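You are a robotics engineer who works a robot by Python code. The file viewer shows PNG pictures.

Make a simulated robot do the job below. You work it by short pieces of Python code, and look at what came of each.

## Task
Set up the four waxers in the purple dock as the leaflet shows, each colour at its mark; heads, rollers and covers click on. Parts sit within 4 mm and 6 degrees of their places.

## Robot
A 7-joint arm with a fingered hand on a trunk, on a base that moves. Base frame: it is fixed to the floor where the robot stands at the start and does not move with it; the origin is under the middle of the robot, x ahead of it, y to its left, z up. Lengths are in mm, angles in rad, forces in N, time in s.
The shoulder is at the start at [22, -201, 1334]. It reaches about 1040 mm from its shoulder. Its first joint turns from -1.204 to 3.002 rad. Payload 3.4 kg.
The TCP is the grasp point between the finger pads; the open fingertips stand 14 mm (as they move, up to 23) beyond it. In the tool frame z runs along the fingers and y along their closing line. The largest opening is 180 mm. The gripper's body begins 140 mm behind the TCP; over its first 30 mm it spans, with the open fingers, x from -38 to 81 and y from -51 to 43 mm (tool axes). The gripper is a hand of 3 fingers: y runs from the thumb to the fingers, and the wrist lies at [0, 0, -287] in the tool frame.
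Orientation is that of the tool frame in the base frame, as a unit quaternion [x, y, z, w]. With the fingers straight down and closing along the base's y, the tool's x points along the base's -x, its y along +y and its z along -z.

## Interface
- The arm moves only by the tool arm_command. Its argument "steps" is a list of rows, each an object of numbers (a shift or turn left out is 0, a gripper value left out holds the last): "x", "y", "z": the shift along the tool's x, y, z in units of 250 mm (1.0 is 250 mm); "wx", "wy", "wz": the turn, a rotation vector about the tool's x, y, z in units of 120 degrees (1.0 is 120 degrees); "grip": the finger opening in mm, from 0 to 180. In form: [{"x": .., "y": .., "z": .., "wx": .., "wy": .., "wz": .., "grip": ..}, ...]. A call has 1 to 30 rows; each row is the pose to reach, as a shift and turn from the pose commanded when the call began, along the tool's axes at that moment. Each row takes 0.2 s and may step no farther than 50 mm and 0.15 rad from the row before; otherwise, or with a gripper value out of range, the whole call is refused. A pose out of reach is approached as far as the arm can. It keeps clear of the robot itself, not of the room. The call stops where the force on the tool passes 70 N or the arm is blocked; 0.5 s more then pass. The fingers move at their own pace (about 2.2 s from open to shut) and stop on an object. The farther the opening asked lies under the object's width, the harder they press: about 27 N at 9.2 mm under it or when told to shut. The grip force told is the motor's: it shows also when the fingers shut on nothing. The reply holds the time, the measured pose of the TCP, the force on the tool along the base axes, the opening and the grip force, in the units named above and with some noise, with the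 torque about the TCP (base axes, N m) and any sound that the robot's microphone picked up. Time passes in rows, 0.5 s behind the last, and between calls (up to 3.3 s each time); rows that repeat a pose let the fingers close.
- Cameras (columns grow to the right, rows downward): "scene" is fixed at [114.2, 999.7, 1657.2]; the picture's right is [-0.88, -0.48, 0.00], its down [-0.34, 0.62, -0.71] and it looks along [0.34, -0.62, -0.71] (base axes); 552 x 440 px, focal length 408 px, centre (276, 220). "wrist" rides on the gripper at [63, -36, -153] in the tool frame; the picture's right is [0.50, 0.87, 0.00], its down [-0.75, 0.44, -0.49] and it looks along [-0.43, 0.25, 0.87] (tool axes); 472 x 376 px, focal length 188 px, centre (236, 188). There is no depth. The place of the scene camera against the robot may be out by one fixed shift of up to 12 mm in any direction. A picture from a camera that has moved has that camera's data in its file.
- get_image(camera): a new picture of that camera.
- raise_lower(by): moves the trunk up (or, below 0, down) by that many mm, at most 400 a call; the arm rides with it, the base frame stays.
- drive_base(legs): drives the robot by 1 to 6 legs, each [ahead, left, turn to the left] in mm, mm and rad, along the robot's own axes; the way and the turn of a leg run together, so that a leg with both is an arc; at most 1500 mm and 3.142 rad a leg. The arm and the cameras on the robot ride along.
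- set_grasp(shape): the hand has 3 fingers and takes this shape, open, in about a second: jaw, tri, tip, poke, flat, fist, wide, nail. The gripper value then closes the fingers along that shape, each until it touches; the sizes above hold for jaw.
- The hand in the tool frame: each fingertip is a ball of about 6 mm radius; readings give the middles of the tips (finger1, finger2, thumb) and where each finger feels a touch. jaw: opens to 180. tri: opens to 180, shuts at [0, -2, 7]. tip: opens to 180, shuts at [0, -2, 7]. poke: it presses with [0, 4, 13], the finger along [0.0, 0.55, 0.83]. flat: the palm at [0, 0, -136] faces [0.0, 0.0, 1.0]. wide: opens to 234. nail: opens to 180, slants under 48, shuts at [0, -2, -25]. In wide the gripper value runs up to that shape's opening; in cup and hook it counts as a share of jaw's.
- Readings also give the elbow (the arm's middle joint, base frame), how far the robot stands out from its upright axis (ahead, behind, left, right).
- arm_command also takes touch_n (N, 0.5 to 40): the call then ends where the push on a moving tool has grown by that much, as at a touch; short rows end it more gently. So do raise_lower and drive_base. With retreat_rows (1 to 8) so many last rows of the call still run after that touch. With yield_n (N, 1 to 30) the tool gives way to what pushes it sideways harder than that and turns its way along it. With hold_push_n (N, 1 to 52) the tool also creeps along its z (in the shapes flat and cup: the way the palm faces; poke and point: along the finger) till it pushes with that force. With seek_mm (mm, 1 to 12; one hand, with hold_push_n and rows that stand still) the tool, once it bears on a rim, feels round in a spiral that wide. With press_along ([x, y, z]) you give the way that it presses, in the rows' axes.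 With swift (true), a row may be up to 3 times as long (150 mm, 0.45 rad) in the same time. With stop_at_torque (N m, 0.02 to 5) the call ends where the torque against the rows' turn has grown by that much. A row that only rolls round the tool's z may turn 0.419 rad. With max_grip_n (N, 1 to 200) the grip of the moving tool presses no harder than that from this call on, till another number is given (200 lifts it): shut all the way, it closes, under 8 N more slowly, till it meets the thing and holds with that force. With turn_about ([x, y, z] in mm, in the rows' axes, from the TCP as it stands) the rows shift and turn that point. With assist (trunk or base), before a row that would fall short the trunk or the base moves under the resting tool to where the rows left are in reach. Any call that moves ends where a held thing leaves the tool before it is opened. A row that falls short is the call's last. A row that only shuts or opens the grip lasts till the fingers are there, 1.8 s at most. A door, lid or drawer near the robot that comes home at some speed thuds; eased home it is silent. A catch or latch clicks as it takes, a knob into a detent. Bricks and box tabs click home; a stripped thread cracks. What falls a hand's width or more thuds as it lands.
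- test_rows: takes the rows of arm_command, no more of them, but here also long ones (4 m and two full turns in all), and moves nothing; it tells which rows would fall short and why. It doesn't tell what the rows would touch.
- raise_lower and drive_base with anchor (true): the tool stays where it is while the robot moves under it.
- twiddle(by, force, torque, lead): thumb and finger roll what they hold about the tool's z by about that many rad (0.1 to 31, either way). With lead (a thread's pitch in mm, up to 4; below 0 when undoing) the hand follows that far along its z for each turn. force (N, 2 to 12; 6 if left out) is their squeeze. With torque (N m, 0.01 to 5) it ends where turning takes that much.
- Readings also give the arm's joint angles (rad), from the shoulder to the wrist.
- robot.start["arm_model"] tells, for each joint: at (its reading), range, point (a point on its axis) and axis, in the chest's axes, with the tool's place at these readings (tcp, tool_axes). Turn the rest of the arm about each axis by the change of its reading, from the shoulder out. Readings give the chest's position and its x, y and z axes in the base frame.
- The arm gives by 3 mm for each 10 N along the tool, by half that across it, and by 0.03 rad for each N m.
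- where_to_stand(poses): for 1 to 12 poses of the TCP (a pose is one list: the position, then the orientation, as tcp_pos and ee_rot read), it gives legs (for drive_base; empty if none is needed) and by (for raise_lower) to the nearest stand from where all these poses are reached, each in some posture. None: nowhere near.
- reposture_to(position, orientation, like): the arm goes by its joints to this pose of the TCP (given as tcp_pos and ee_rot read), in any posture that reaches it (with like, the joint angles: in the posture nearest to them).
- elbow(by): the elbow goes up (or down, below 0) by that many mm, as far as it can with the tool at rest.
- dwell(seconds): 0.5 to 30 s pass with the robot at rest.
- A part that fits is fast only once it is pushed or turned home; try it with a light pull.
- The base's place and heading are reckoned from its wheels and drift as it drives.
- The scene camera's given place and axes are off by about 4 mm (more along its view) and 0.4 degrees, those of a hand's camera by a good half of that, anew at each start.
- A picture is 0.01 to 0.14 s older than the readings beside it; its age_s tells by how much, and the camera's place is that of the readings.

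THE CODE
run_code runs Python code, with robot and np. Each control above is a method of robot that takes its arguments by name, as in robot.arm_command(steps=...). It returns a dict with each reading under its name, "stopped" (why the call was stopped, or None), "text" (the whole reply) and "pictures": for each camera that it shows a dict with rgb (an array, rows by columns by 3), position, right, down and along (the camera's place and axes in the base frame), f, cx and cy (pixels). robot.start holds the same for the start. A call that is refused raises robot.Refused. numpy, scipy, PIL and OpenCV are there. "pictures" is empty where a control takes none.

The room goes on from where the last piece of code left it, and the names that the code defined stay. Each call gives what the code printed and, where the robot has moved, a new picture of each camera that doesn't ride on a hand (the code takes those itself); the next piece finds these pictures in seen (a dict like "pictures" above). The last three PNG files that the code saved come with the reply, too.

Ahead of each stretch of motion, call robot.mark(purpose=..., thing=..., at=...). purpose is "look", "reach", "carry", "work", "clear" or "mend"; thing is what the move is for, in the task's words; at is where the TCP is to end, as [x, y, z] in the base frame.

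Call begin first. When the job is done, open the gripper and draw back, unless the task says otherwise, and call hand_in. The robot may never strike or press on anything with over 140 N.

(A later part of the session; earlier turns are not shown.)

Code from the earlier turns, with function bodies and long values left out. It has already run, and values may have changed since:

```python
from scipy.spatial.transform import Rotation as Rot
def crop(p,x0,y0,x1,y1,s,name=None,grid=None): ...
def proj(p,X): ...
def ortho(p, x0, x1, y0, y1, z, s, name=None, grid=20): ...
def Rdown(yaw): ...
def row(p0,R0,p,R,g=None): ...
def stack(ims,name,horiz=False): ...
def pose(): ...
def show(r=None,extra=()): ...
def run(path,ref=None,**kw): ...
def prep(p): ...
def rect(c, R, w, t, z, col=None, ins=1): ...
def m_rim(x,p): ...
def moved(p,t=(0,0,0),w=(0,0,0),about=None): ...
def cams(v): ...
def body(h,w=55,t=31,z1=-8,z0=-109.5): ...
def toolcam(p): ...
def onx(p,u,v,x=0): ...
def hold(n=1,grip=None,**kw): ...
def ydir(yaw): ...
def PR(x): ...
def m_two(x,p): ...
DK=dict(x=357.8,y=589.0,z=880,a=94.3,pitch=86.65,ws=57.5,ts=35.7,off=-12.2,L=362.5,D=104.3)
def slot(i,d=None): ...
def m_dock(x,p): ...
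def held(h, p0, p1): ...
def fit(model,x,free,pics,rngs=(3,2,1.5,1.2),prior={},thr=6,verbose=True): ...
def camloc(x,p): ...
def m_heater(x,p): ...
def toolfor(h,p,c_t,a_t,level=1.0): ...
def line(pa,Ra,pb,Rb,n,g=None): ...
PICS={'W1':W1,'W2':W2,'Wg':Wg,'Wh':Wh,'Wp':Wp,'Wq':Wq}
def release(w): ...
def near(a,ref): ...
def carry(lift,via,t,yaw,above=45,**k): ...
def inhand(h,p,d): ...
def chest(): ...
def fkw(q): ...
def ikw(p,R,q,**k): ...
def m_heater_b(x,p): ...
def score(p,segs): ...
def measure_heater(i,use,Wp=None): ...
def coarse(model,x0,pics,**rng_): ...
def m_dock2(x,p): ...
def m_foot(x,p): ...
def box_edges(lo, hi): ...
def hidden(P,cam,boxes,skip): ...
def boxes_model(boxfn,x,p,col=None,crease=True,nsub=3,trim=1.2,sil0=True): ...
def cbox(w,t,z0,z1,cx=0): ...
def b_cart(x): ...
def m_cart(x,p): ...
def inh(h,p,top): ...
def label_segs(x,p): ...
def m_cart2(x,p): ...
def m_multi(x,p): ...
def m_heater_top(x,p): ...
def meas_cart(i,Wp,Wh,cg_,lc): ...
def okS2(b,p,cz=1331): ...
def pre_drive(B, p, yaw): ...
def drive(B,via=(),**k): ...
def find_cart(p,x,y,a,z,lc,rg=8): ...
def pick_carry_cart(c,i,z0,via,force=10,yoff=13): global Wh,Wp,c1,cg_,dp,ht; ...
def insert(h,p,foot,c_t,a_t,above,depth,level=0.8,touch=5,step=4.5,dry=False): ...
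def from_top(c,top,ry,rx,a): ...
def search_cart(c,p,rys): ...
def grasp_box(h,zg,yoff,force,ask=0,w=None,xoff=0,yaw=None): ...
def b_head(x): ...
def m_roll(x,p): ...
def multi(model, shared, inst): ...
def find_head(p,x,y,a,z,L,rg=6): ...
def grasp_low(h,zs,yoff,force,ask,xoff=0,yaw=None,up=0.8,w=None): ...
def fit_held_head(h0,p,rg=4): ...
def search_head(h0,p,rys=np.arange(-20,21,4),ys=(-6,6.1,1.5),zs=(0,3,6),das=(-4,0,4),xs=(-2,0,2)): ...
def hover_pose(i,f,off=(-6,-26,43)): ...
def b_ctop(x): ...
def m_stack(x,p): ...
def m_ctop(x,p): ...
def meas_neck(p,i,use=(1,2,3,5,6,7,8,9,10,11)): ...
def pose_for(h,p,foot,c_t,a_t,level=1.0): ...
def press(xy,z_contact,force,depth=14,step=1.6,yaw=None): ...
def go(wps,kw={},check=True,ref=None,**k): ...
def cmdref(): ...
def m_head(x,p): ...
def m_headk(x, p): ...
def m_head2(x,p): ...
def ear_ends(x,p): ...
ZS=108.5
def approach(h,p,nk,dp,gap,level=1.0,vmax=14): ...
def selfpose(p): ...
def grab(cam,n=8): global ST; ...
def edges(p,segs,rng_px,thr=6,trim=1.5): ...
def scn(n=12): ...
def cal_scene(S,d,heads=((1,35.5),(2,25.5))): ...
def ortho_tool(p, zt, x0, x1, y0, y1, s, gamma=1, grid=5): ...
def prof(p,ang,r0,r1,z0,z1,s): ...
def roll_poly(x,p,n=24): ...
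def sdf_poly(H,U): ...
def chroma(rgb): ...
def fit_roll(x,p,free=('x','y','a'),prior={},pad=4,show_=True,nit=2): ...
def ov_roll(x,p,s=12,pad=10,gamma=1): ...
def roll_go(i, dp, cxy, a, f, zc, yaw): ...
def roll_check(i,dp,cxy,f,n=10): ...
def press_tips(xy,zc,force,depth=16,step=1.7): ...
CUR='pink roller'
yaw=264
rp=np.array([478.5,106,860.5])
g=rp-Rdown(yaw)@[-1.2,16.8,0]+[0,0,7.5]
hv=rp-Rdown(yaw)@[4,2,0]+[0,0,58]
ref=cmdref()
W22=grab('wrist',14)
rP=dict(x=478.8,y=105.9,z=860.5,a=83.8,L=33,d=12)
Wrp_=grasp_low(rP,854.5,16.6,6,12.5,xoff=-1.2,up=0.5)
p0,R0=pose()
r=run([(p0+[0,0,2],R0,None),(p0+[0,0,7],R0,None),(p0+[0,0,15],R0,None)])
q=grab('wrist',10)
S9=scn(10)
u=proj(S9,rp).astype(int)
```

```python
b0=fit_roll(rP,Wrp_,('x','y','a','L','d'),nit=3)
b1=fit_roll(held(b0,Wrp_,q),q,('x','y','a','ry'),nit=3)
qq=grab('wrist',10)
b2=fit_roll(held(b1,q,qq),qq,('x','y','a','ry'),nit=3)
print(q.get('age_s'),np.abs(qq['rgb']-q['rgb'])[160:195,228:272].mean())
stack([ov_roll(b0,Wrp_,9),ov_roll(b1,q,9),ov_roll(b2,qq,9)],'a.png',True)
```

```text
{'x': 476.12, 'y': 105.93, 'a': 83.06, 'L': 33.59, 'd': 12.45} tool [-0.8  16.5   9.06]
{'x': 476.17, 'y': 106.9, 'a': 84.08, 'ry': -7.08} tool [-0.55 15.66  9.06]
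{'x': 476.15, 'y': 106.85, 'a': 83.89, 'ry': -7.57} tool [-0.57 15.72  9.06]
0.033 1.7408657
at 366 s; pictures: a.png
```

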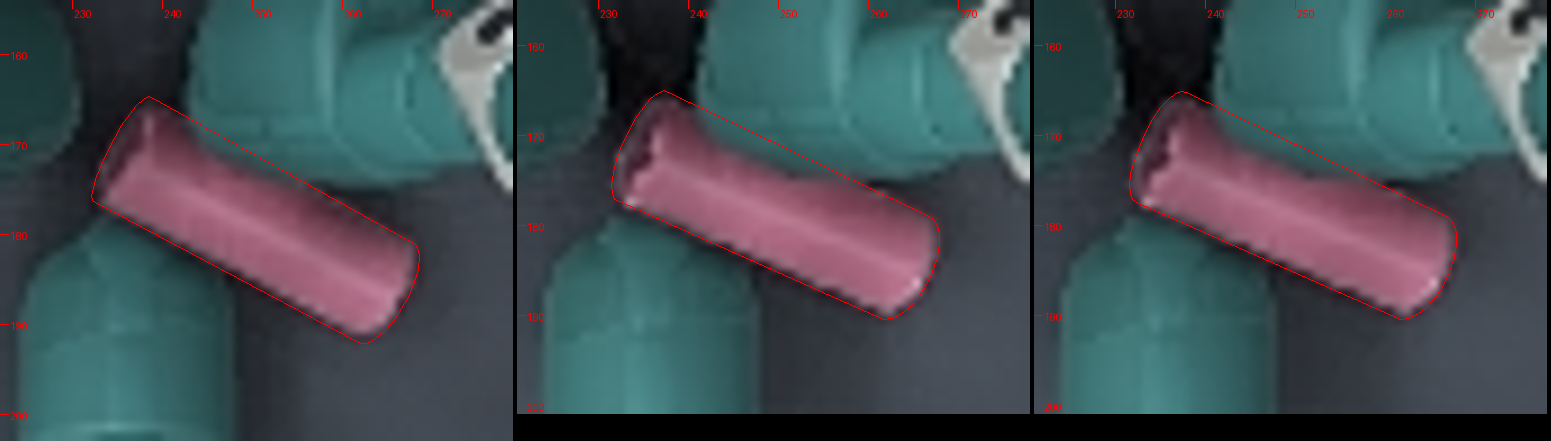

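```python
p0,R0=pose();hv=slot(1)+[-5,-11,0];hv[2]=1058
go([(p0+[0,10,90],265,50),((425,420,1062),272,90),(hv,274.3)],acc=10)
W23=grab('wrist',14);PICS['W23']=W23
dp=fit(m_dock2,{**DK,'use':()},['x','y','z','a'],[W23],rngs=(4,3,2,1.2));s=slot(1,dp);print(s,s[2]+ZS)
stack([crop(W23,190,100,290,210,7,None,10),ortho(W23,s[0]-20,s[0]+20,s[1]-30,s[1]+30,s[2]+ZS+21.5,14,grid=5)],'a.png',True)
b3=fit_roll(held(b2,qq,W23),W23,('x','y','a','ry'),nit=3)
stack([ortho_tool(W23,9,-22,18,-18,44,12),ov_roll(b3,W23,9)],'b.png',True)
```

```text
t 370.1 tcp [ 359.7  532.9 1060.1] yaw 274.1 tilt [0.23 0.01] F [-0.7, 0.0, 0.2] w 11.3 gf 0.0 stop None
   q [1.367, 0.574, -1.243, 1.642, -1.744, 1.796, 0.255] tips [[11.3, 5.7, 6.7], [-10.9, 6.4, 7.1], [0.7, -13.7, 7.9]]
    touch [[5.8, 5.3, 7.5], [-6.3, 5.7, 7.9], None]
    joints allow a turn about the tool's z of [2.793, -3.142]
{'x': 360.31, 'y': 586.46, 'z': 882.64, 'a': 94.09} n [731] med res 0.12
[363.4  543.25 882.64] 991.1383247242989
{'x': 360.87, 'y': 516.6, 'a': 91.76, 'ry': -17.16} tool [-0.01 15.49  9.07]
at 370 s; pictures: scene, a.png, b.png
```

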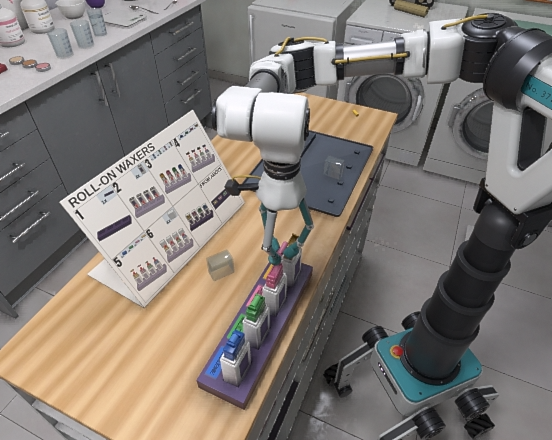

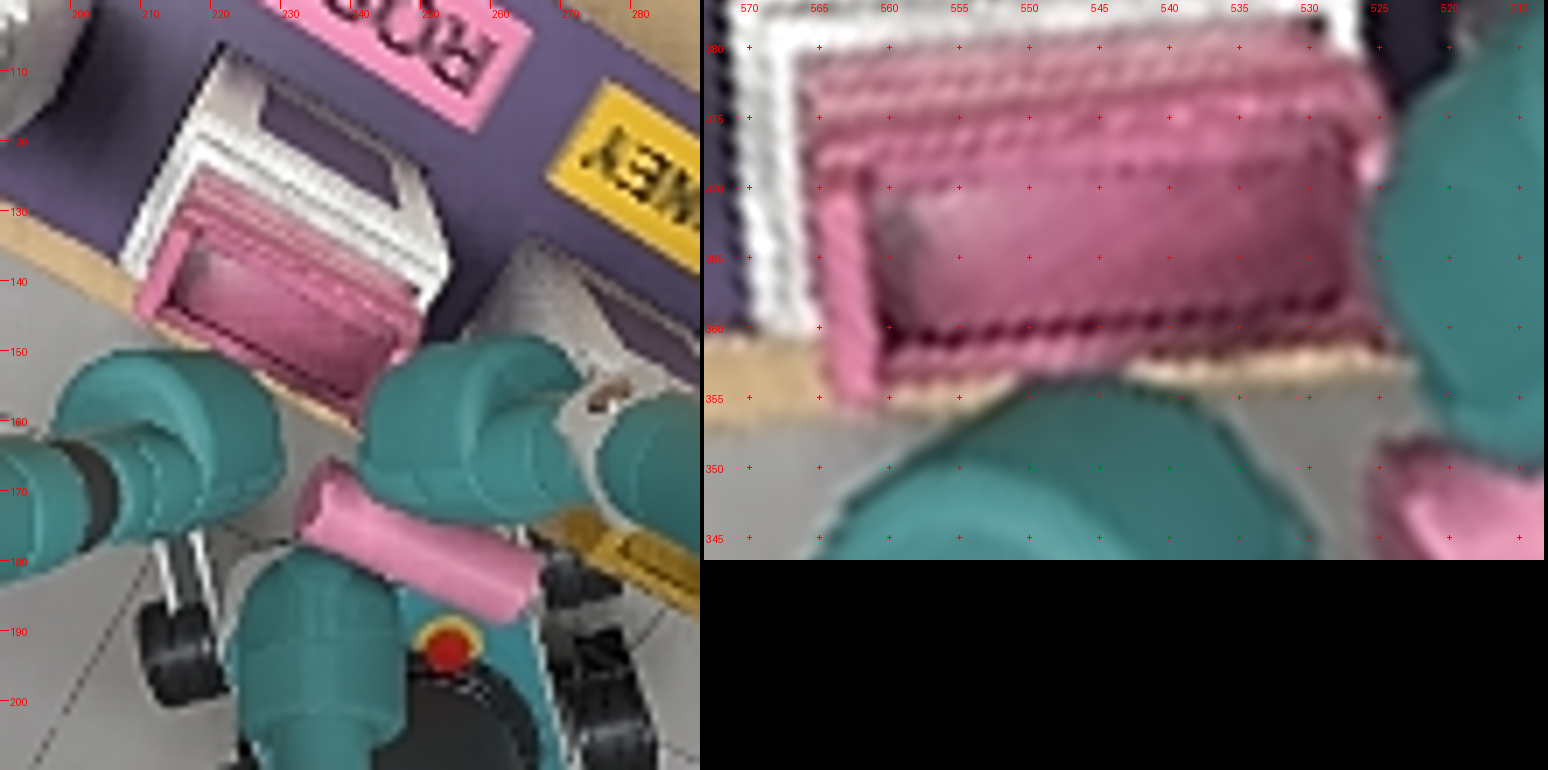

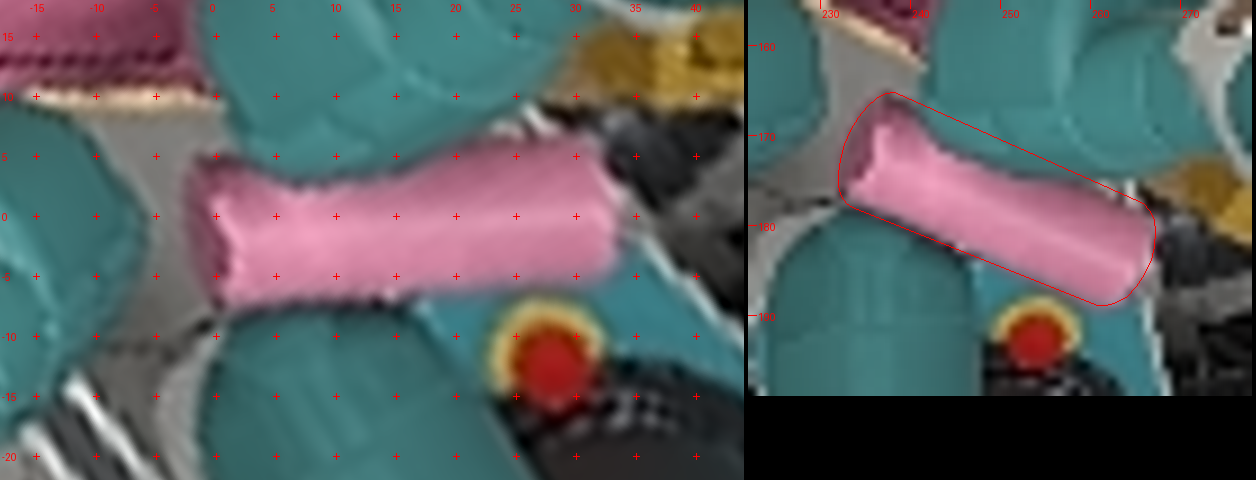

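```python
hb=held(b0,Wrp_,W23)
for L in(33,33.6):
    b4=fit_roll({**b3,'a':hb['a'],'ry':-12,'L':L,'d':12.2},W23,('x','y','z','ry'),prior={'z':1.5},nit=3)
    c,R=PR(b4);ax=W23['R'].T@R[:,0];ct=W23['R'].T@(c-W23['tcp']);print(ax,'at pinch',ct+ax*(6.2-ct[1])/ax[1],'near end',ct+ax*L/2)
stack([ov_roll(b4,W23,14)],'b.png',True)
```

```text
{'x': 360.43, 'y': 516.42, 'z': 1049.79, 'ry': -12.78} tool [-0.47 15.64 10.1 ]
[ 0.01 -0.98 -0.22] at pinch [-0.33  6.2   7.96] near end [-0.23 -0.45  6.46]
{'x': 359.81, 'y': 515.81, 'z': 1048.15, 'ry': -13.07} tool [-1.14 16.21 11.74]
[ 0.01 -0.97 -0.23] at pinch [-0.99  6.2   9.42] near end [-0.89 -0.16  7.95]
at 370 s; pictures: b.png
```

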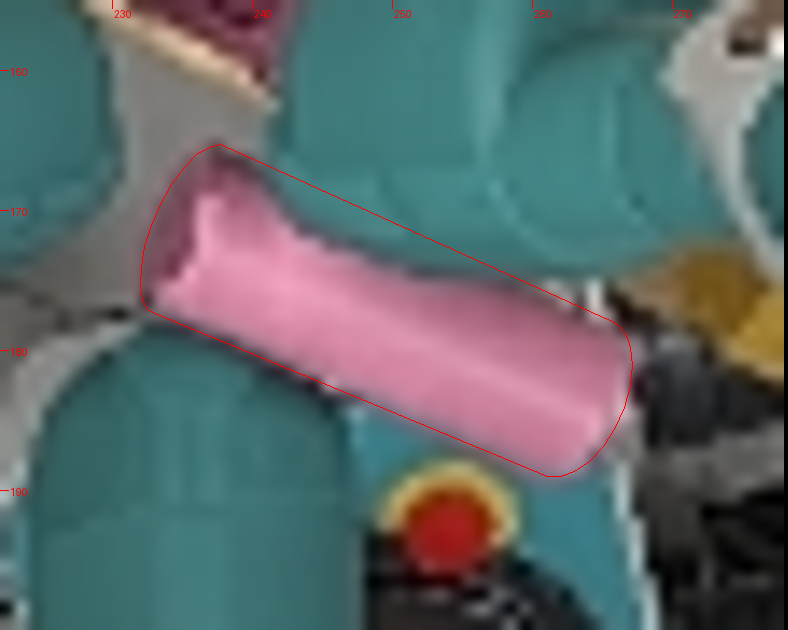

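```python
fP=(-0.95,16.0,11.2);cP=(363.5,543.4)
Ra=Rdown(274.6)@Rot.from_rotvec([np.radians(-12.5),0,0]).as_matrix()
pa=np.array([cP[0],cP[1],dp['z']+139])-Ra@np.array(fP);print(pa)
go([(pa+[0,0,10],Ra,10),(pa,Ra)],vmax=14,wmax=.06,acc=6)
q,dq,e,zc=roll_check(1,dp,cP,fP)
b5=fit_roll(held(b4,W23,q),q,('x','y','z','ry'),prior={'z':.7},nit=2);print(b5['a'],b5['rx'])
S9=scn(10)
stack([crop(q,200,125,285,205,9,None,10),crop(S9,250,240,300,300,12,None,5)],'a.png',True)
```

```text
[ 363.    561.46 1029.11]
t 372.0 tcp [ 362.2  558.2 1028.2] yaw 274.9 tilt [  0.76 -12.51] F [0.9, -0.4, 0.1] w 12.0 gf 0.0 stop None
   q [1.504, 0.391, -1.536, 1.311, -1.604, 1.778, 0.147] tips [[10.9, 6.2, 6.0], [-11.1, 5.6, 6.7], [0.7, -13.7, 7.9]]
    touch [[6.3, 6.6, 6.6], [-6.2, 6.3, 8.9], None]
    joints allow a turn about the tool's z of [2.793, -3.142]
needed shift [-0.77  1.79] centre over dock 137.2 yaw 274.8
{'x': 370.83, 'y': 556.26, 'z': 1037.03, 'ry': 9.98} tool [ 7.59  6.16 -8.69]
93.88599092467966 0.06458500197638577
at 372 s; pictures: scene, a.png
```

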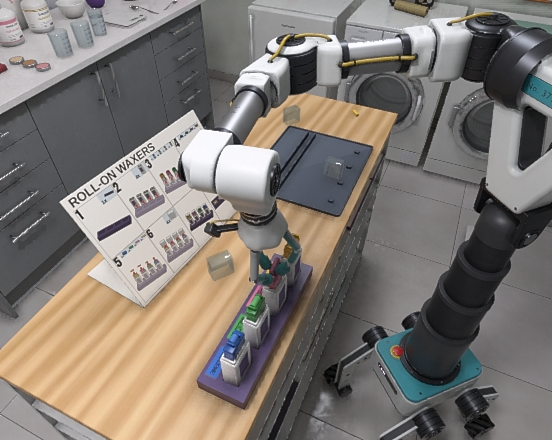

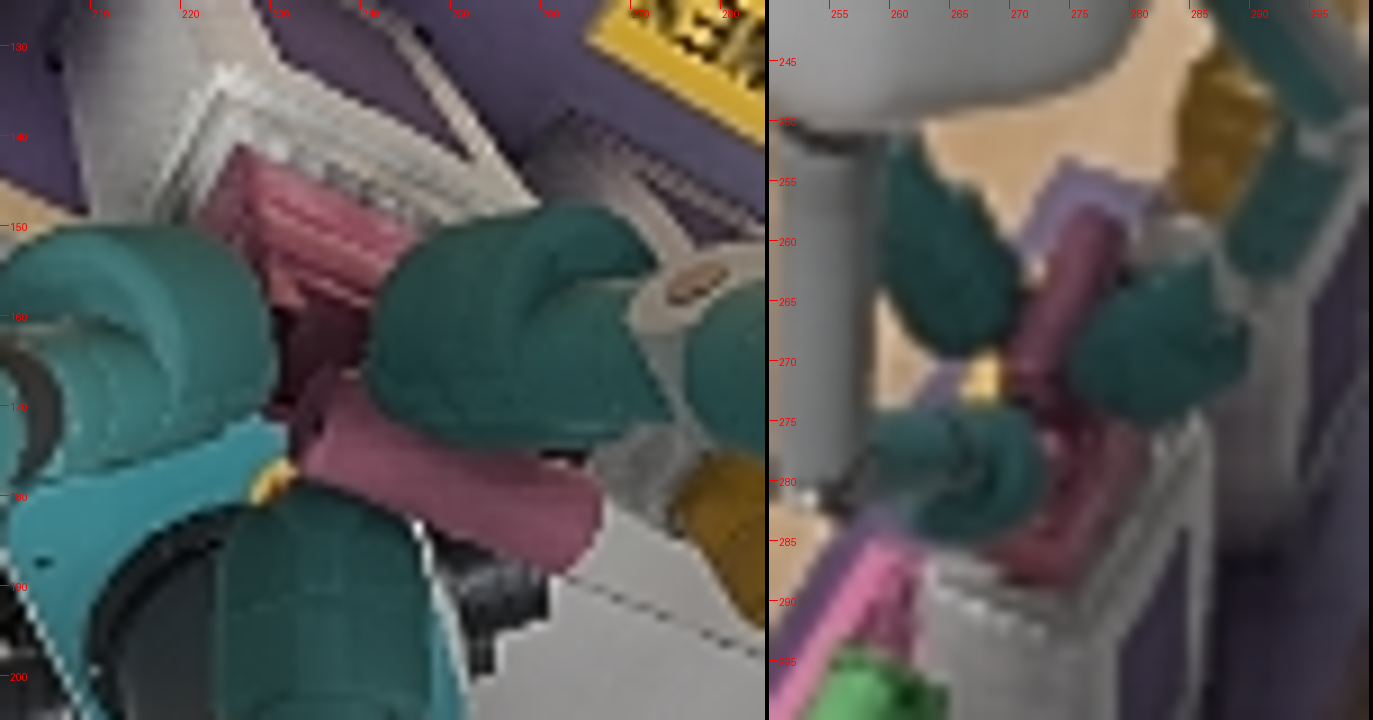

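```python
p0,R0=pose();pa=p0+[e[0]*.6,e[1]+0.3,0]
r=run([(pa,R0,None),(pa-[0,0,.7],R0,None)]+line(pa-[0,0,.7],R0,pa-[0,0,zc-128],R0,5),touch_n=2);show(r)
q2,dq2,e2,zc2=roll_check(1,dp,cP,fP)
S9=scn(10);c=np.array(cP)+(slot(1,dq2)-slot(1,dp))[:2]
qg=dict(q2);qg['rgb']=255*(q2['rgb'].clip(0,255)/255)**.6
stack([ortho(qg,c[0]-20,c[0]+20,c[1]-30,c[1]+30,dq2['z']+130,14,grid=5),crop(S9,250,240,300,300,11,None,5)],'a.png',True)
```

```text
t 373.8 tcp [ 362.   562.4 1017.7] yaw 274.9 tilt [  0.64 -12.4 ] F [0.9, 0.2, 1.3] w 10.6 gf 0.0 stop None
   q [1.492, 0.384, -1.543, 1.3, -1.613, 1.763, 0.143] tips [[10.6, 6.4, 6.5], [-10.5, 7.3, 7.6], [0.7, -13.7, 7.9]]
    touch [[8.0, 8.0, 12.7], [-6.2, 5.8, 9.2], None]
    joints allow a turn about the tool's z of [2.793, -3.142]
needed shift [ 0.24 -0.98] centre over dock 127.7 yaw 274.8
at 374 s; pictures: scene, a.png
```

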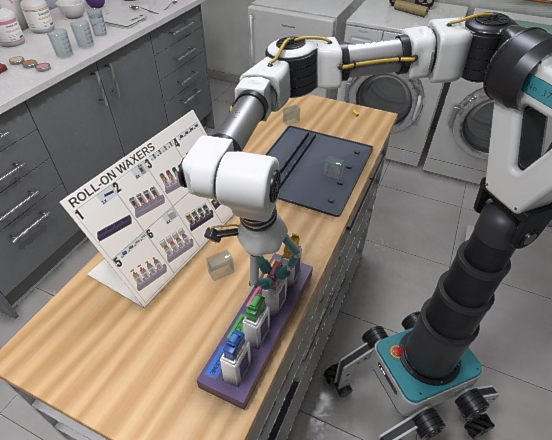

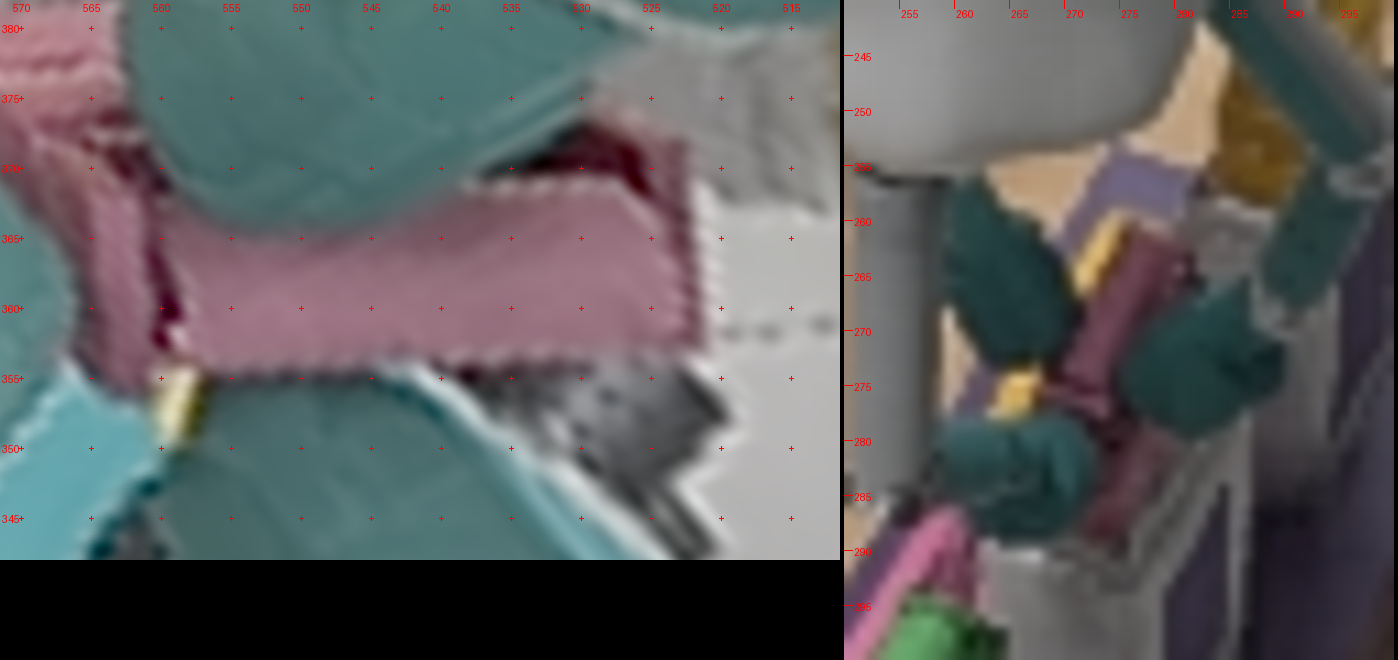

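```python
release(19)
p0,R0=pose()
robot.mark(purpose='work',thing=CUR,at=[float(c[0]+1.2),float(c[1]),1028.])
go([(p0+[0,0,19],R0,7),((c[0]+1.2,c[1]+1,1040),274.4)],vmax=13,acc=7,wmax=.08,check=False)
q3=grab('wrist',10);S9=scn(10)
d3=fit(m_dock2,{**dp,'use':()},['x','y','z','a'],[q3],rngs=(3,2,1.2));s=slot(1,d3);print(s,q3['tcp'])
c=np.array(cP)+(s-slot(1,dp))[:2];print(c)
stack([crop(q3,200,125,275,195,11,None,10),crop(S9,250,240,300,300,12,None,5)],'a.png',True)
```

```text
t 376.1 tcp [ 363.1  540.6 1041.1] yaw 274.5 tilt [-0.11 -0.23] F [-0.5, -0.1, -0.9] w 19.4 gf 0.1 stop None
   q [1.491, 0.583, -1.471, 1.597, -1.644, 1.63, 0.237] tips [[14.2, 8.1, 8.0], [-12.6, 8.3, 6.1], [0.2, -15.6, 6.7]]
    joints allow a turn about the tool's z of [2.793, -3.142]
{'x': 359.19, 'y': 586.65, 'z': 882.27, 'a': 94.21} n [781] med res 0.11
[362.37 543.44 882.27] [ 363.74  541.7  1040.84]
[362.47 543.59]
at 376 s; pictures: scene, a.png
```

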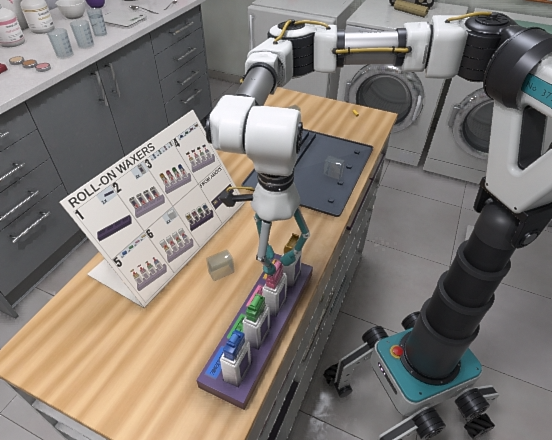

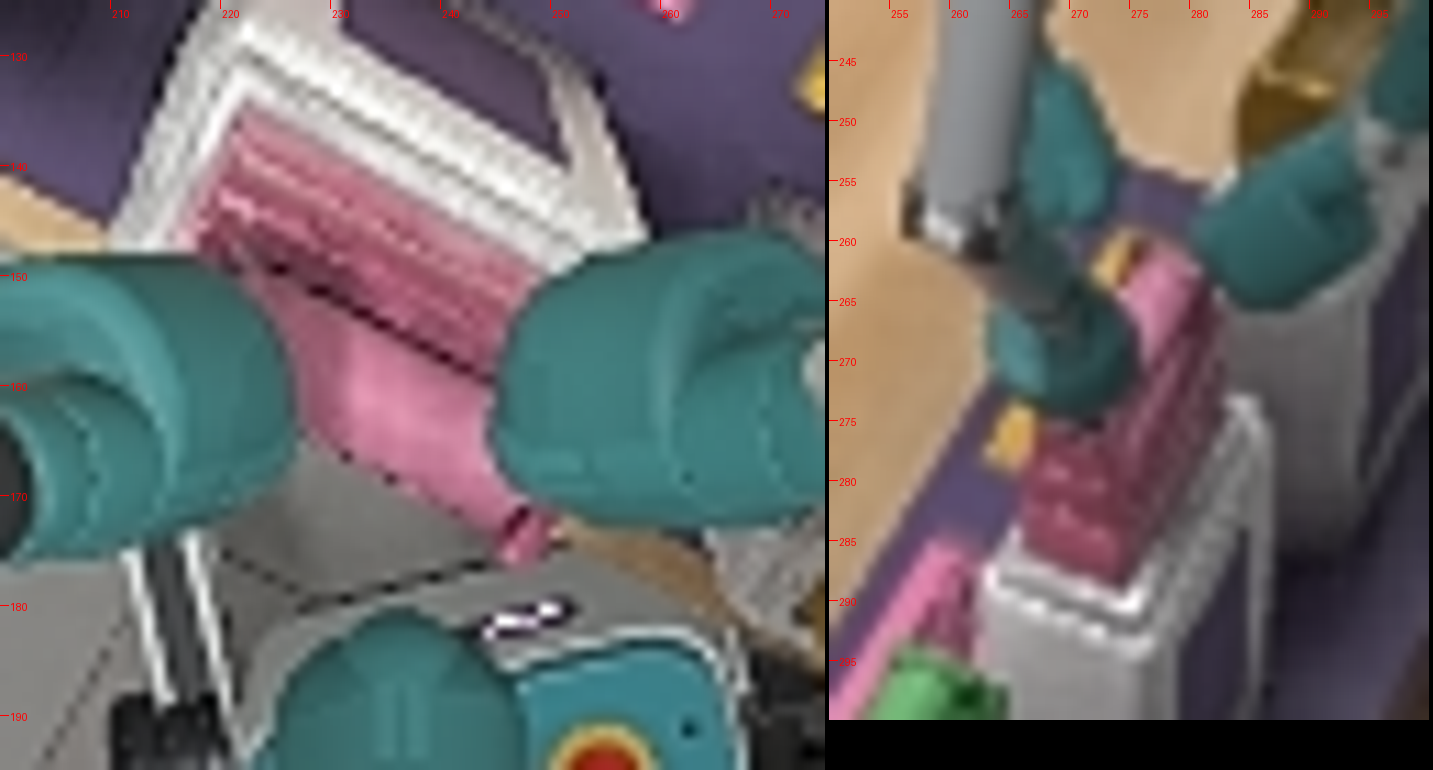

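```python
r=press_tips((c[0]+1.2,c[1]-0.5),1030,14)
q8=grab('wrist',8);S8=scn(10)
stack([crop(q8,200,125,285,205,9,None,10),crop(S8,250,240,300,300,12,None,5)],'a.png',True)
print(okS2((-27.3,186.8,50),(530,-388,863)),okS2((-27.3,186.8,50),(524,-381,915)))
for k in('W16','W11','Whp','W7','W8'):
    p=PICS[k];print(k,proj(p,np.array([524,-381,856.])))
stack([ortho(PICS[k],490,560,-415,-345,856,6,grid=10) for k in('W16','W11')],'b.png',True)
```

```text
t 379.4 tcp [ 363.6  545.2 1029.2] yaw 274.4 tilt [-0.11 -0.23] F [0.2, 0.8, 1.7] w 0.0 gf 10.0 stop stopped in row 12: the force on the tool changed by as much as was asked; the commanded pose now lies on the row's line, as far along as the tool got
   q [1.475, 0.574, -1.478, 1.578, -1.658, 1.614, 0.227] tips [[3.6, 3.4, 7.8], [-4.3, 2.9, 7.7], [0.5, -4.0, 6.5]]
    joints allow a turn about the tool's z of [2.793, -3.142]
    heard snap
    stopped in row 12 the force on the tool changed by as much as was asked; the commanded pose now lies on the row's line, as far along as the tool got
(np.True_, array([ 1.81,  2.38, -2.01,  1.1 , -1.61,  1.26,  1.14])) (np.True_, array([ 1.71,  2.42, -1.89,  1.21, -1.59,  1.33,  1.18]))
W16 [184.62  20.36]
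W11 [431.78 217.44]
Whp [470.61 239.44]
W7 [227.88 265.05]
W8 [263.73 245.34]
at 379 s; pictures: scene, a.png, b.png
```

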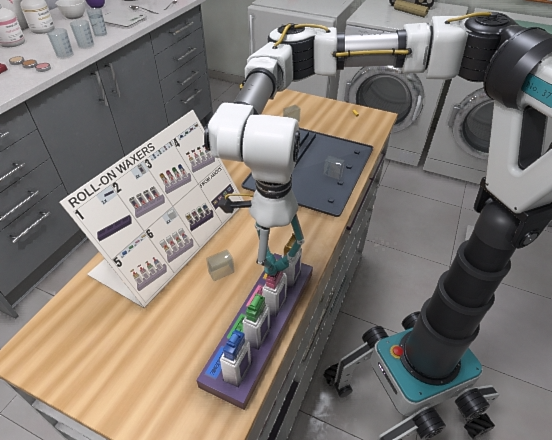

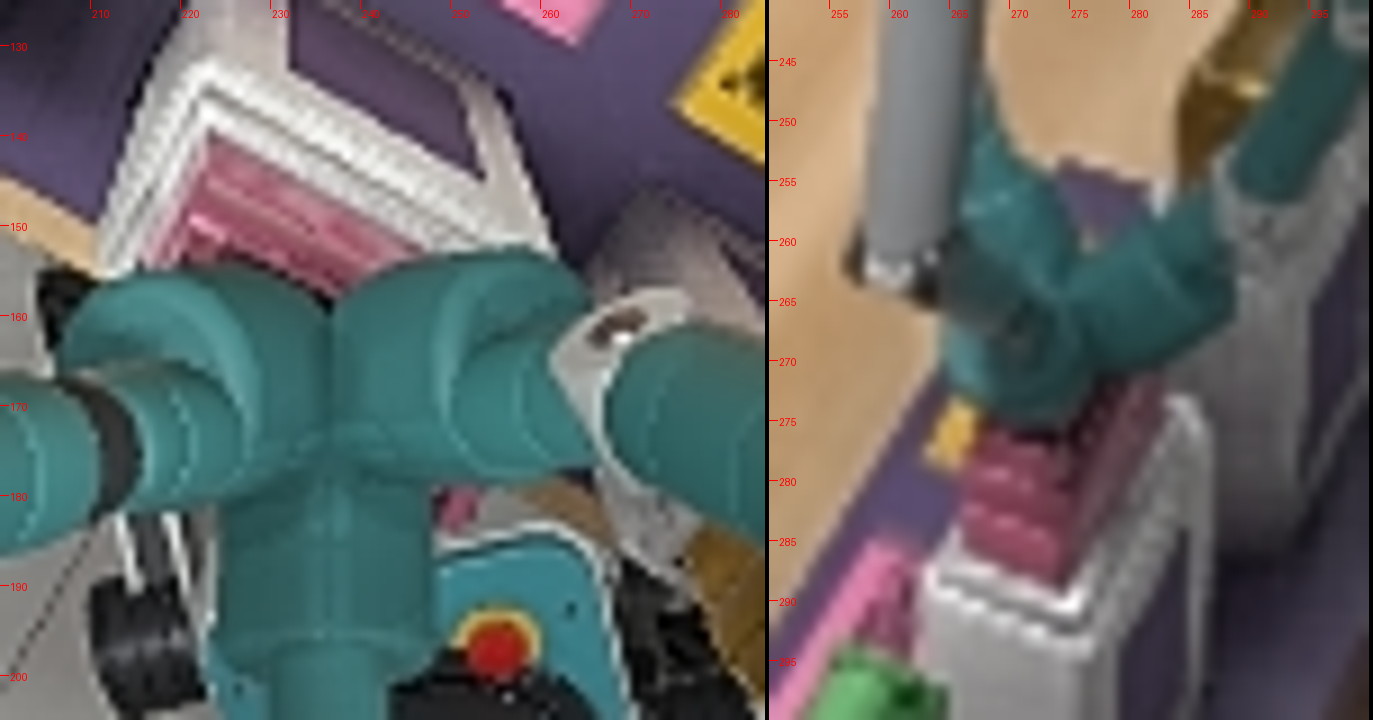

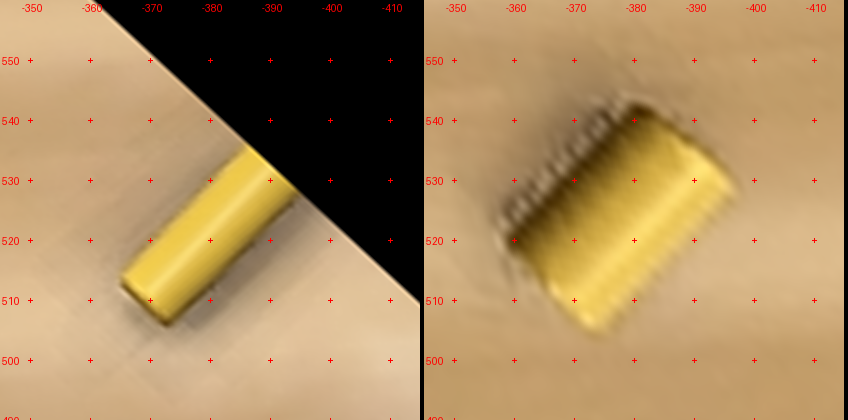

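```python
CUR='yellow roller';yaw=316
ry_=np.array([522,-380.5,856]);g=ry_-Rdown(yaw)@[-1.2,15.6,0]+[0,0,7.5]
robot.mark(purpose='reach',thing=CUR,at=[float(v) for v in g])
hv=ry_-Rdown(yaw)@[5,-1,0]+[0,0,58]
ref=cmdref();p0=ref[0]
go([(p0+[0,0,32],274.4,14),((440,420,1060),280,80),((570,-120,985),305,150),(hv+[6,15,35],yaw,35),(hv,yaw)],ref=ref,grip=24,gspan=(0.2,1),vmax=48)
W24=grab('wrist',14);PICS['W24']=W24
a0=fit_roll(dict(x=522,y=-380.5,z=856,a=136,L=33.4,d=12.2),W24,('x','y','a'),nit=3)
stack([crop(W24,0,0,472,376,1.8,None,40),ortho(W24,497,547,-405,-355,856,13,grid=5)],'a.png',True)
crop(scn(10),250,240,300,300,10,'b.png',5)
```

```text
t 385.4 tcp [ 518.  -384.8  910.3] yaw 315.9 tilt [ 0.15 -0.06] F [0.0, -0.6, 0.1] w 23.1 gf 0.1 stop None
   q [1.59, 2.412, -1.969, 1.244, -1.456, 1.194, -2.681] tips [[16.3, 9.3, 7.0], [-16.5, 8.9, 7.4], [0.0, -17.7, 6.9]]
    joints allow a turn about the tool's z of [6.283, -0.175]
{'x': 521.85, 'y': -380.68, 'a': 136.02} tool [ 6.16  0.48 55.26]
at 385 s; pictures: scene, a.png, b.png
```

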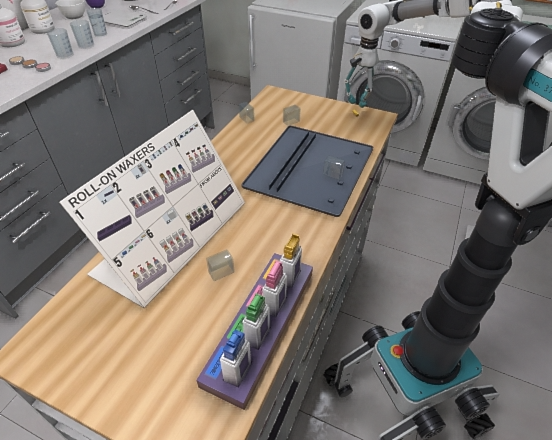

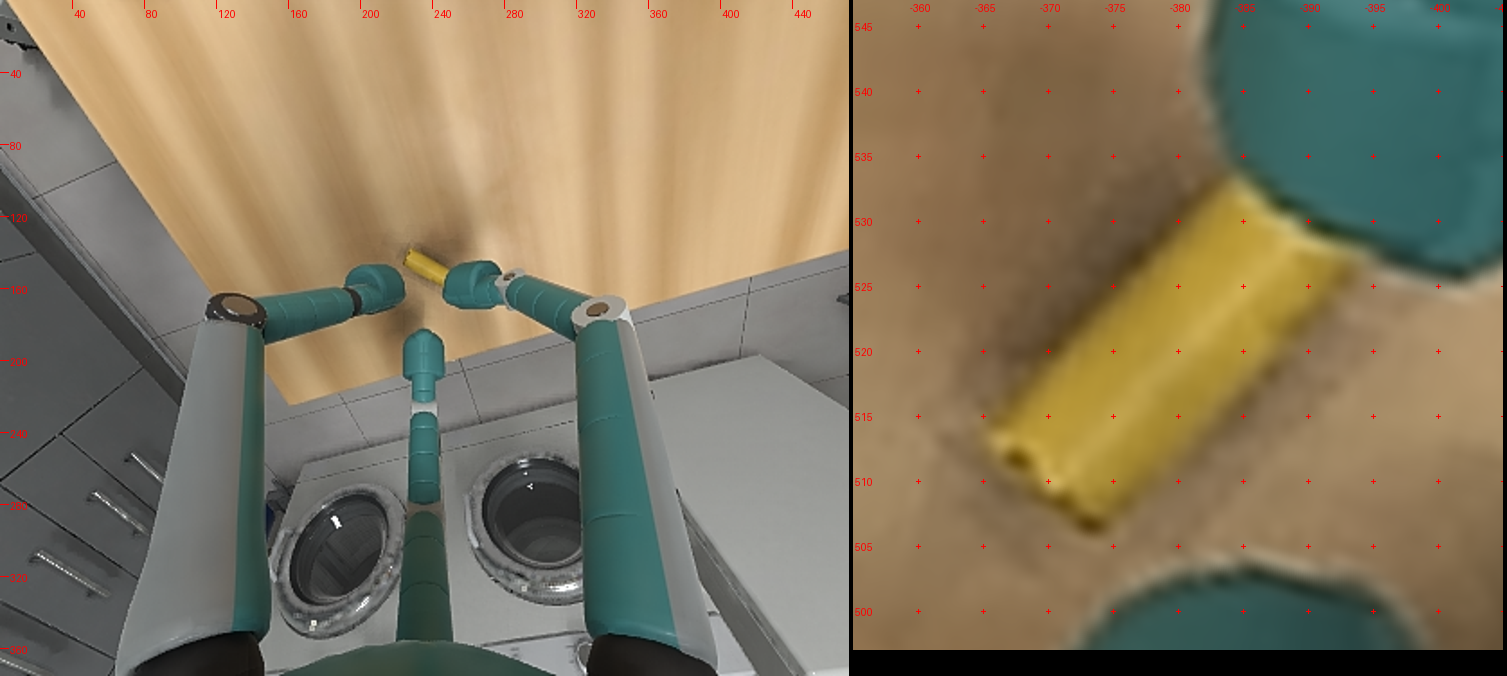

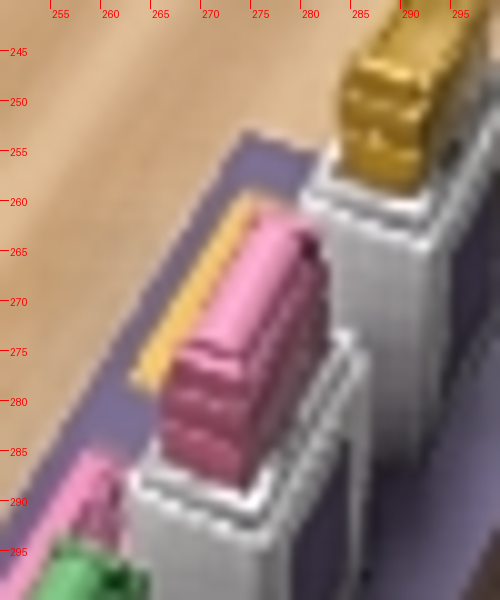

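```python
rY=dict(a0);p0,R0=pose();R=Rdown(316);g=np.array([rY['x'],rY['y'],863.])-R@[-1.2,15.6,0]
t=robot.test_rows(steps=[row(p0,R0,a,b) for a,b,_ in line(p0,R0,g+[0,0,25],R,4)+line(g+[0,0,25],R,g-[0,0,5],R,6)])['text'];print(t)
assert t.startswith('every')
Wry_=grasp_low(rY,850,15.6,6,12.3,xoff=-1.2,up=1.0,yaw=316);PICS['Wrolly']=Wry_
stack([crop(Wry_,195,130,295,220,7,None,10),ortho_tool(Wry_,Wry_['tcp'][2]-856,-22,18,-18,44,12)],'a.png',True)
```

```text
every row is in reach
fingertips at the last pose, as now bent (base frame): [[530.0, -364.0, 852.0], [508.0, -387.0, 852.0], [500.0, -357.0, 852.0]]
t 388.8 tcp [ 514.1 -368.9  864.8] yaw 315.9 tilt [ 0.15 -0.06] F [-0.6, -0.8, -0.5] w 23.2 gf 0.1 stop stopped in row 14: the force on the tool changed by as much as was asked; the commanded pose now lies on the row's line, as far along as the tool got
   q [1.649, 2.398, -2.077, 1.25, -1.478, 1.114, -2.648] tips [[16.3, 9.3, 7.0], [-16.5, 8.9, 7.4], [0.0, -17.7, 6.9]]
    joints allow a turn about the tool's z of [6.283, -0.175]
    stopped in row 14 the force on the tool changed by as much as was asked; the commanded pose now lies on the row's line, as far along as the tool got
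aim [ 511.46 -368.98  863.  ]
t 389.9 tcp [ 514.1 -369.   865. ] yaw 315.9 tilt [ 0.15 -0.06] F [-0.1, 0.2, 0.2] w 12.1 gf 0.0 stop None
   q [1.649, 2.398, -2.077, 1.251, -1.478, 1.114, -2.648] tips [[11.0, 6.3, 6.5], [-12.3, 6.2, 6.9], [0.0, -13.3, 8.7]]
    touch [[5.3, 5.8, 9.0], [-6.1, 5.4, 8.0], None]
    joints allow a turn about the tool's z of [6.283, -0.175]
at 390 s; pictures: scene, a.png
```

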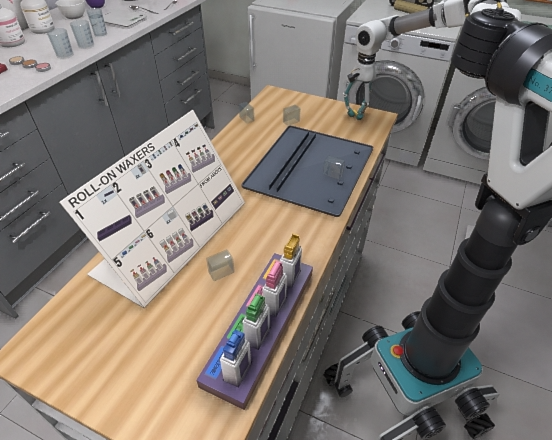

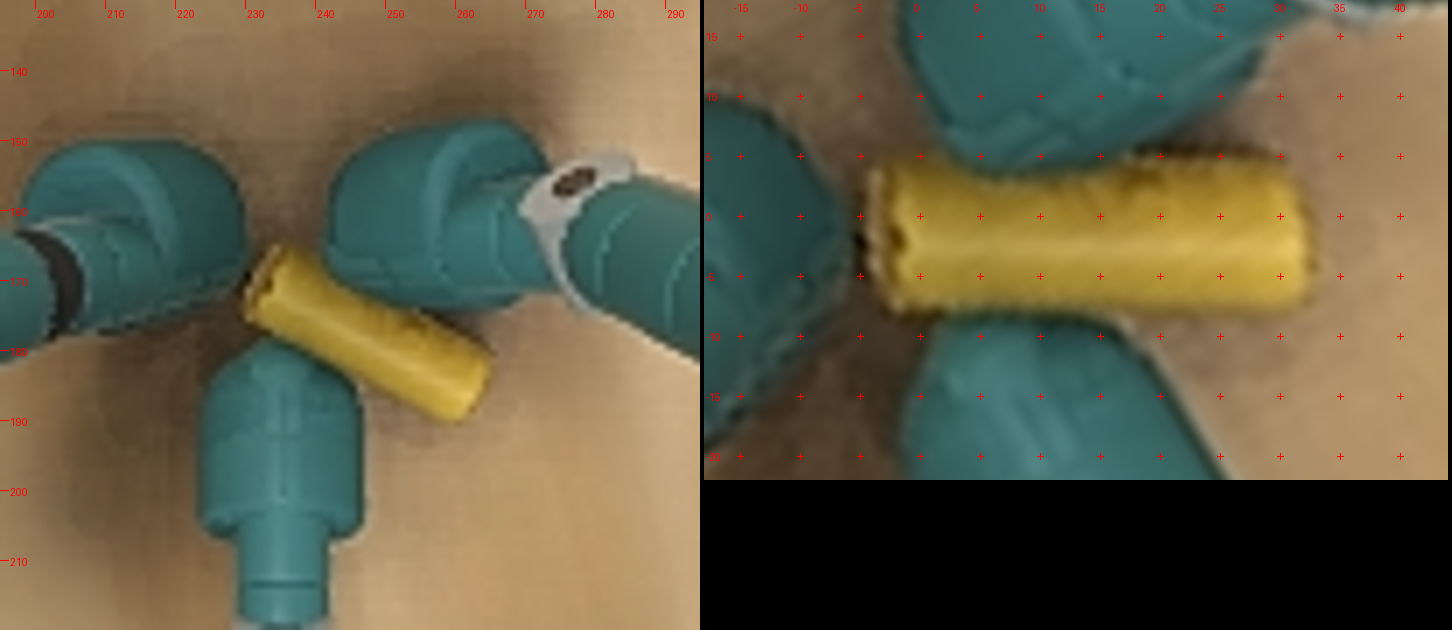

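```python
b0=fit_roll({**rY,'L':33.4,'d':12.2},Wry_,('x','y','a'),nit=3)
p0,R0=pose();hv=slot(0)+[-5,-11,0];hv[2]=1058
robot.mark(purpose='carry',thing=CUR,at=[369.,470.,1018.])
go([(p0+[6,12,75],314,45),((570,-120,1000),303,150),((430,330,1060),279,100),(hv,274.3)],acc=11,vmax=46)
W25=grab('wrist',14);PICS['W25']=W25
dp=fit(m_dock2,{**DK,'use':()},['x','y','z','a'],[W25],rngs=(4,3,2,1.2));s=slot(0,dp);print(s,s[2]+ZS)
stack([crop(W25,190,100,290,210,7,None,10),ortho(W25,s[0]-20,s[0]+20,s[1]-30,s[1]+30,s[2]+ZS+21.5,14,grid=5)],'a.png',True)
hb=held(b0,Wry_,W25)
b4=fit_roll({**hb,'ry':-5},W25,('x','y','z','ry'),prior={'z':1.5},nit=3)
c,R=PR(b4);ax=W25['R'].T@R[:,0];ct=W25['R'].T@(c-W25['tcp']);print(ax,'at pinch',ct+ax*(6.2-ct[1])/ax[1],'near end',ct+ax*b4['L']/2)
stack([ortho_tool(W25,9,-22,18,-18,44,12),ov_roll(b4,W25,9)],'b.png',True)
```

```text
{'x': 521.97, 'y': -379.84, 'a': 136.69} tool [-1.51 13.76  9.35]
t 396.1 tcp [ 361.9  444.4 1062.9] yaw 274.4 tilt [-0.    0.11] F [-0.7, 0.5, 0.3] w 11.3 gf 0.1 stop None
   q [1.457, 0.808, -1.395, 1.904, -1.627, 1.681, 0.314] tips [[11.0, 6.3, 6.5], [-10.9, 6.5, 7.9], [0.0, -13.3, 8.7]]
    touch [[6.3, 5.4, 8.4], [-5.6, 6.5, 7.5], None]
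    joints allow a turn about the tool's z of [2.618, -3.316]
{'x': 357.53, 'y': 586.12, 'z': 884.67, 'a': 94.21} n [599] med res 0.10
[367.08 456.5  884.67] 993.1652530656236
{'x': 360.96, 'y': 430.46, 'z': 1052.88, 'ry': 1.01} tool [-1.38 13.98 10.15]
[-0.01 -1.    0.02] at pinch [-1.49  6.2  10.31] near end [-1.61 -2.72 10.5 ]
at 396 s; pictures: scene, a.png, b.png
```

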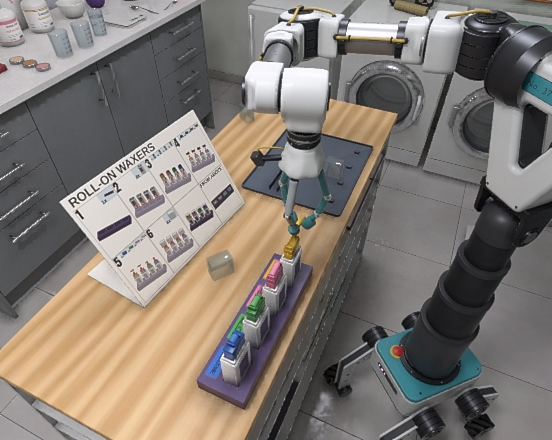

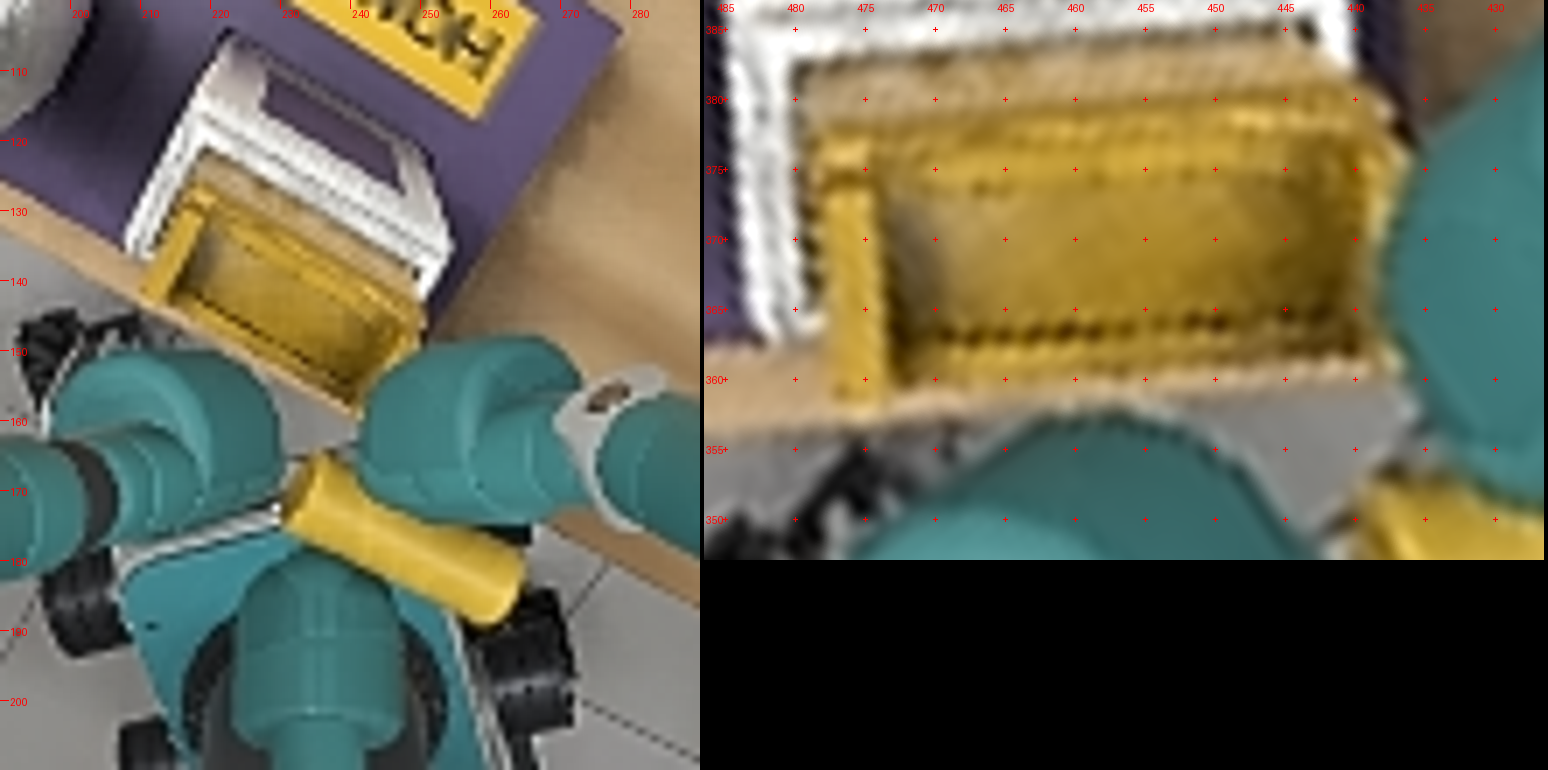

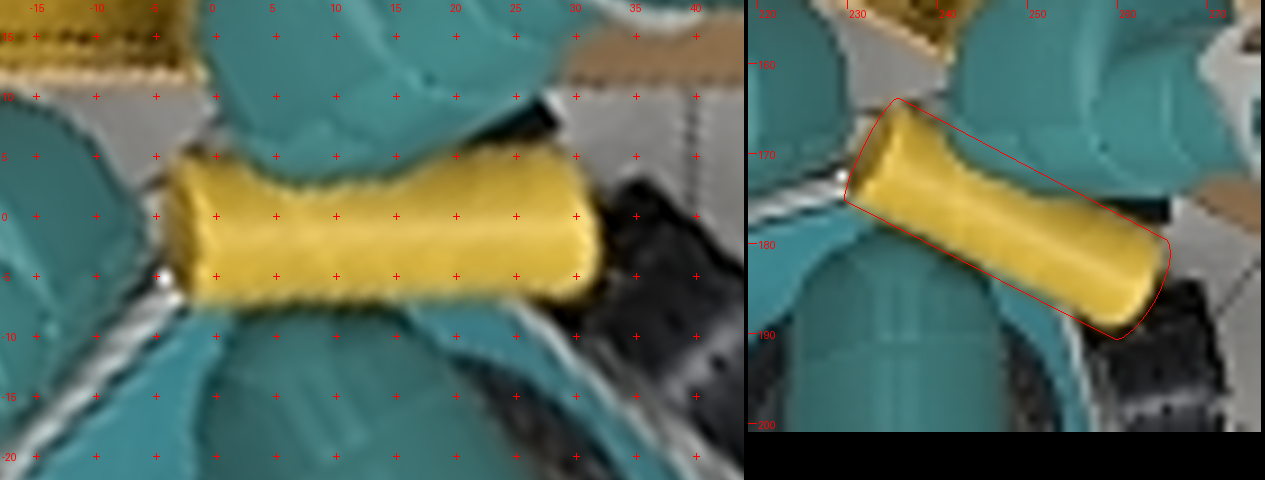

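```python
fYr=(-1.3,13.9,10.3);cY=(367.4,456.4)
pa,Ra=roll_go(0,dp,cY,94.3,fYr,130+6+2.5,274.0)
go([(pa+[0,0,10],Ra,10),(pa,Ra)],vmax=14,wmax=.05,acc=6)
q,dq,e,zc=roll_check(0,dp,cY,fYr)
crop(q,200,125,285,205,9,'a.png',10)
```

```text
t 397.8 tcp [ 368.6  471.2 1033.2] yaw 273.8 tilt [-0.12  0.11] F [0.4, 0.3, -0.2] w 11.9 gf 0.1 stop None
   q [1.419, 0.757, -1.417, 1.817, -1.674, 1.642, 0.284] tips [[11.0, 6.3, 6.5], [-10.9, 6.5, 7.9], [0.0, -13.3, 8.7]]
    touch [[6.3, 5.3, 8.4], [-5.4, 6.1, 7.9], None]
    joints allow a turn about the tool's z of [2.793, -3.142]
needed shift [-0.08  0.71] centre over dock 139.0 yaw 273.9
at 398 s; pictures: scene, a.png
```

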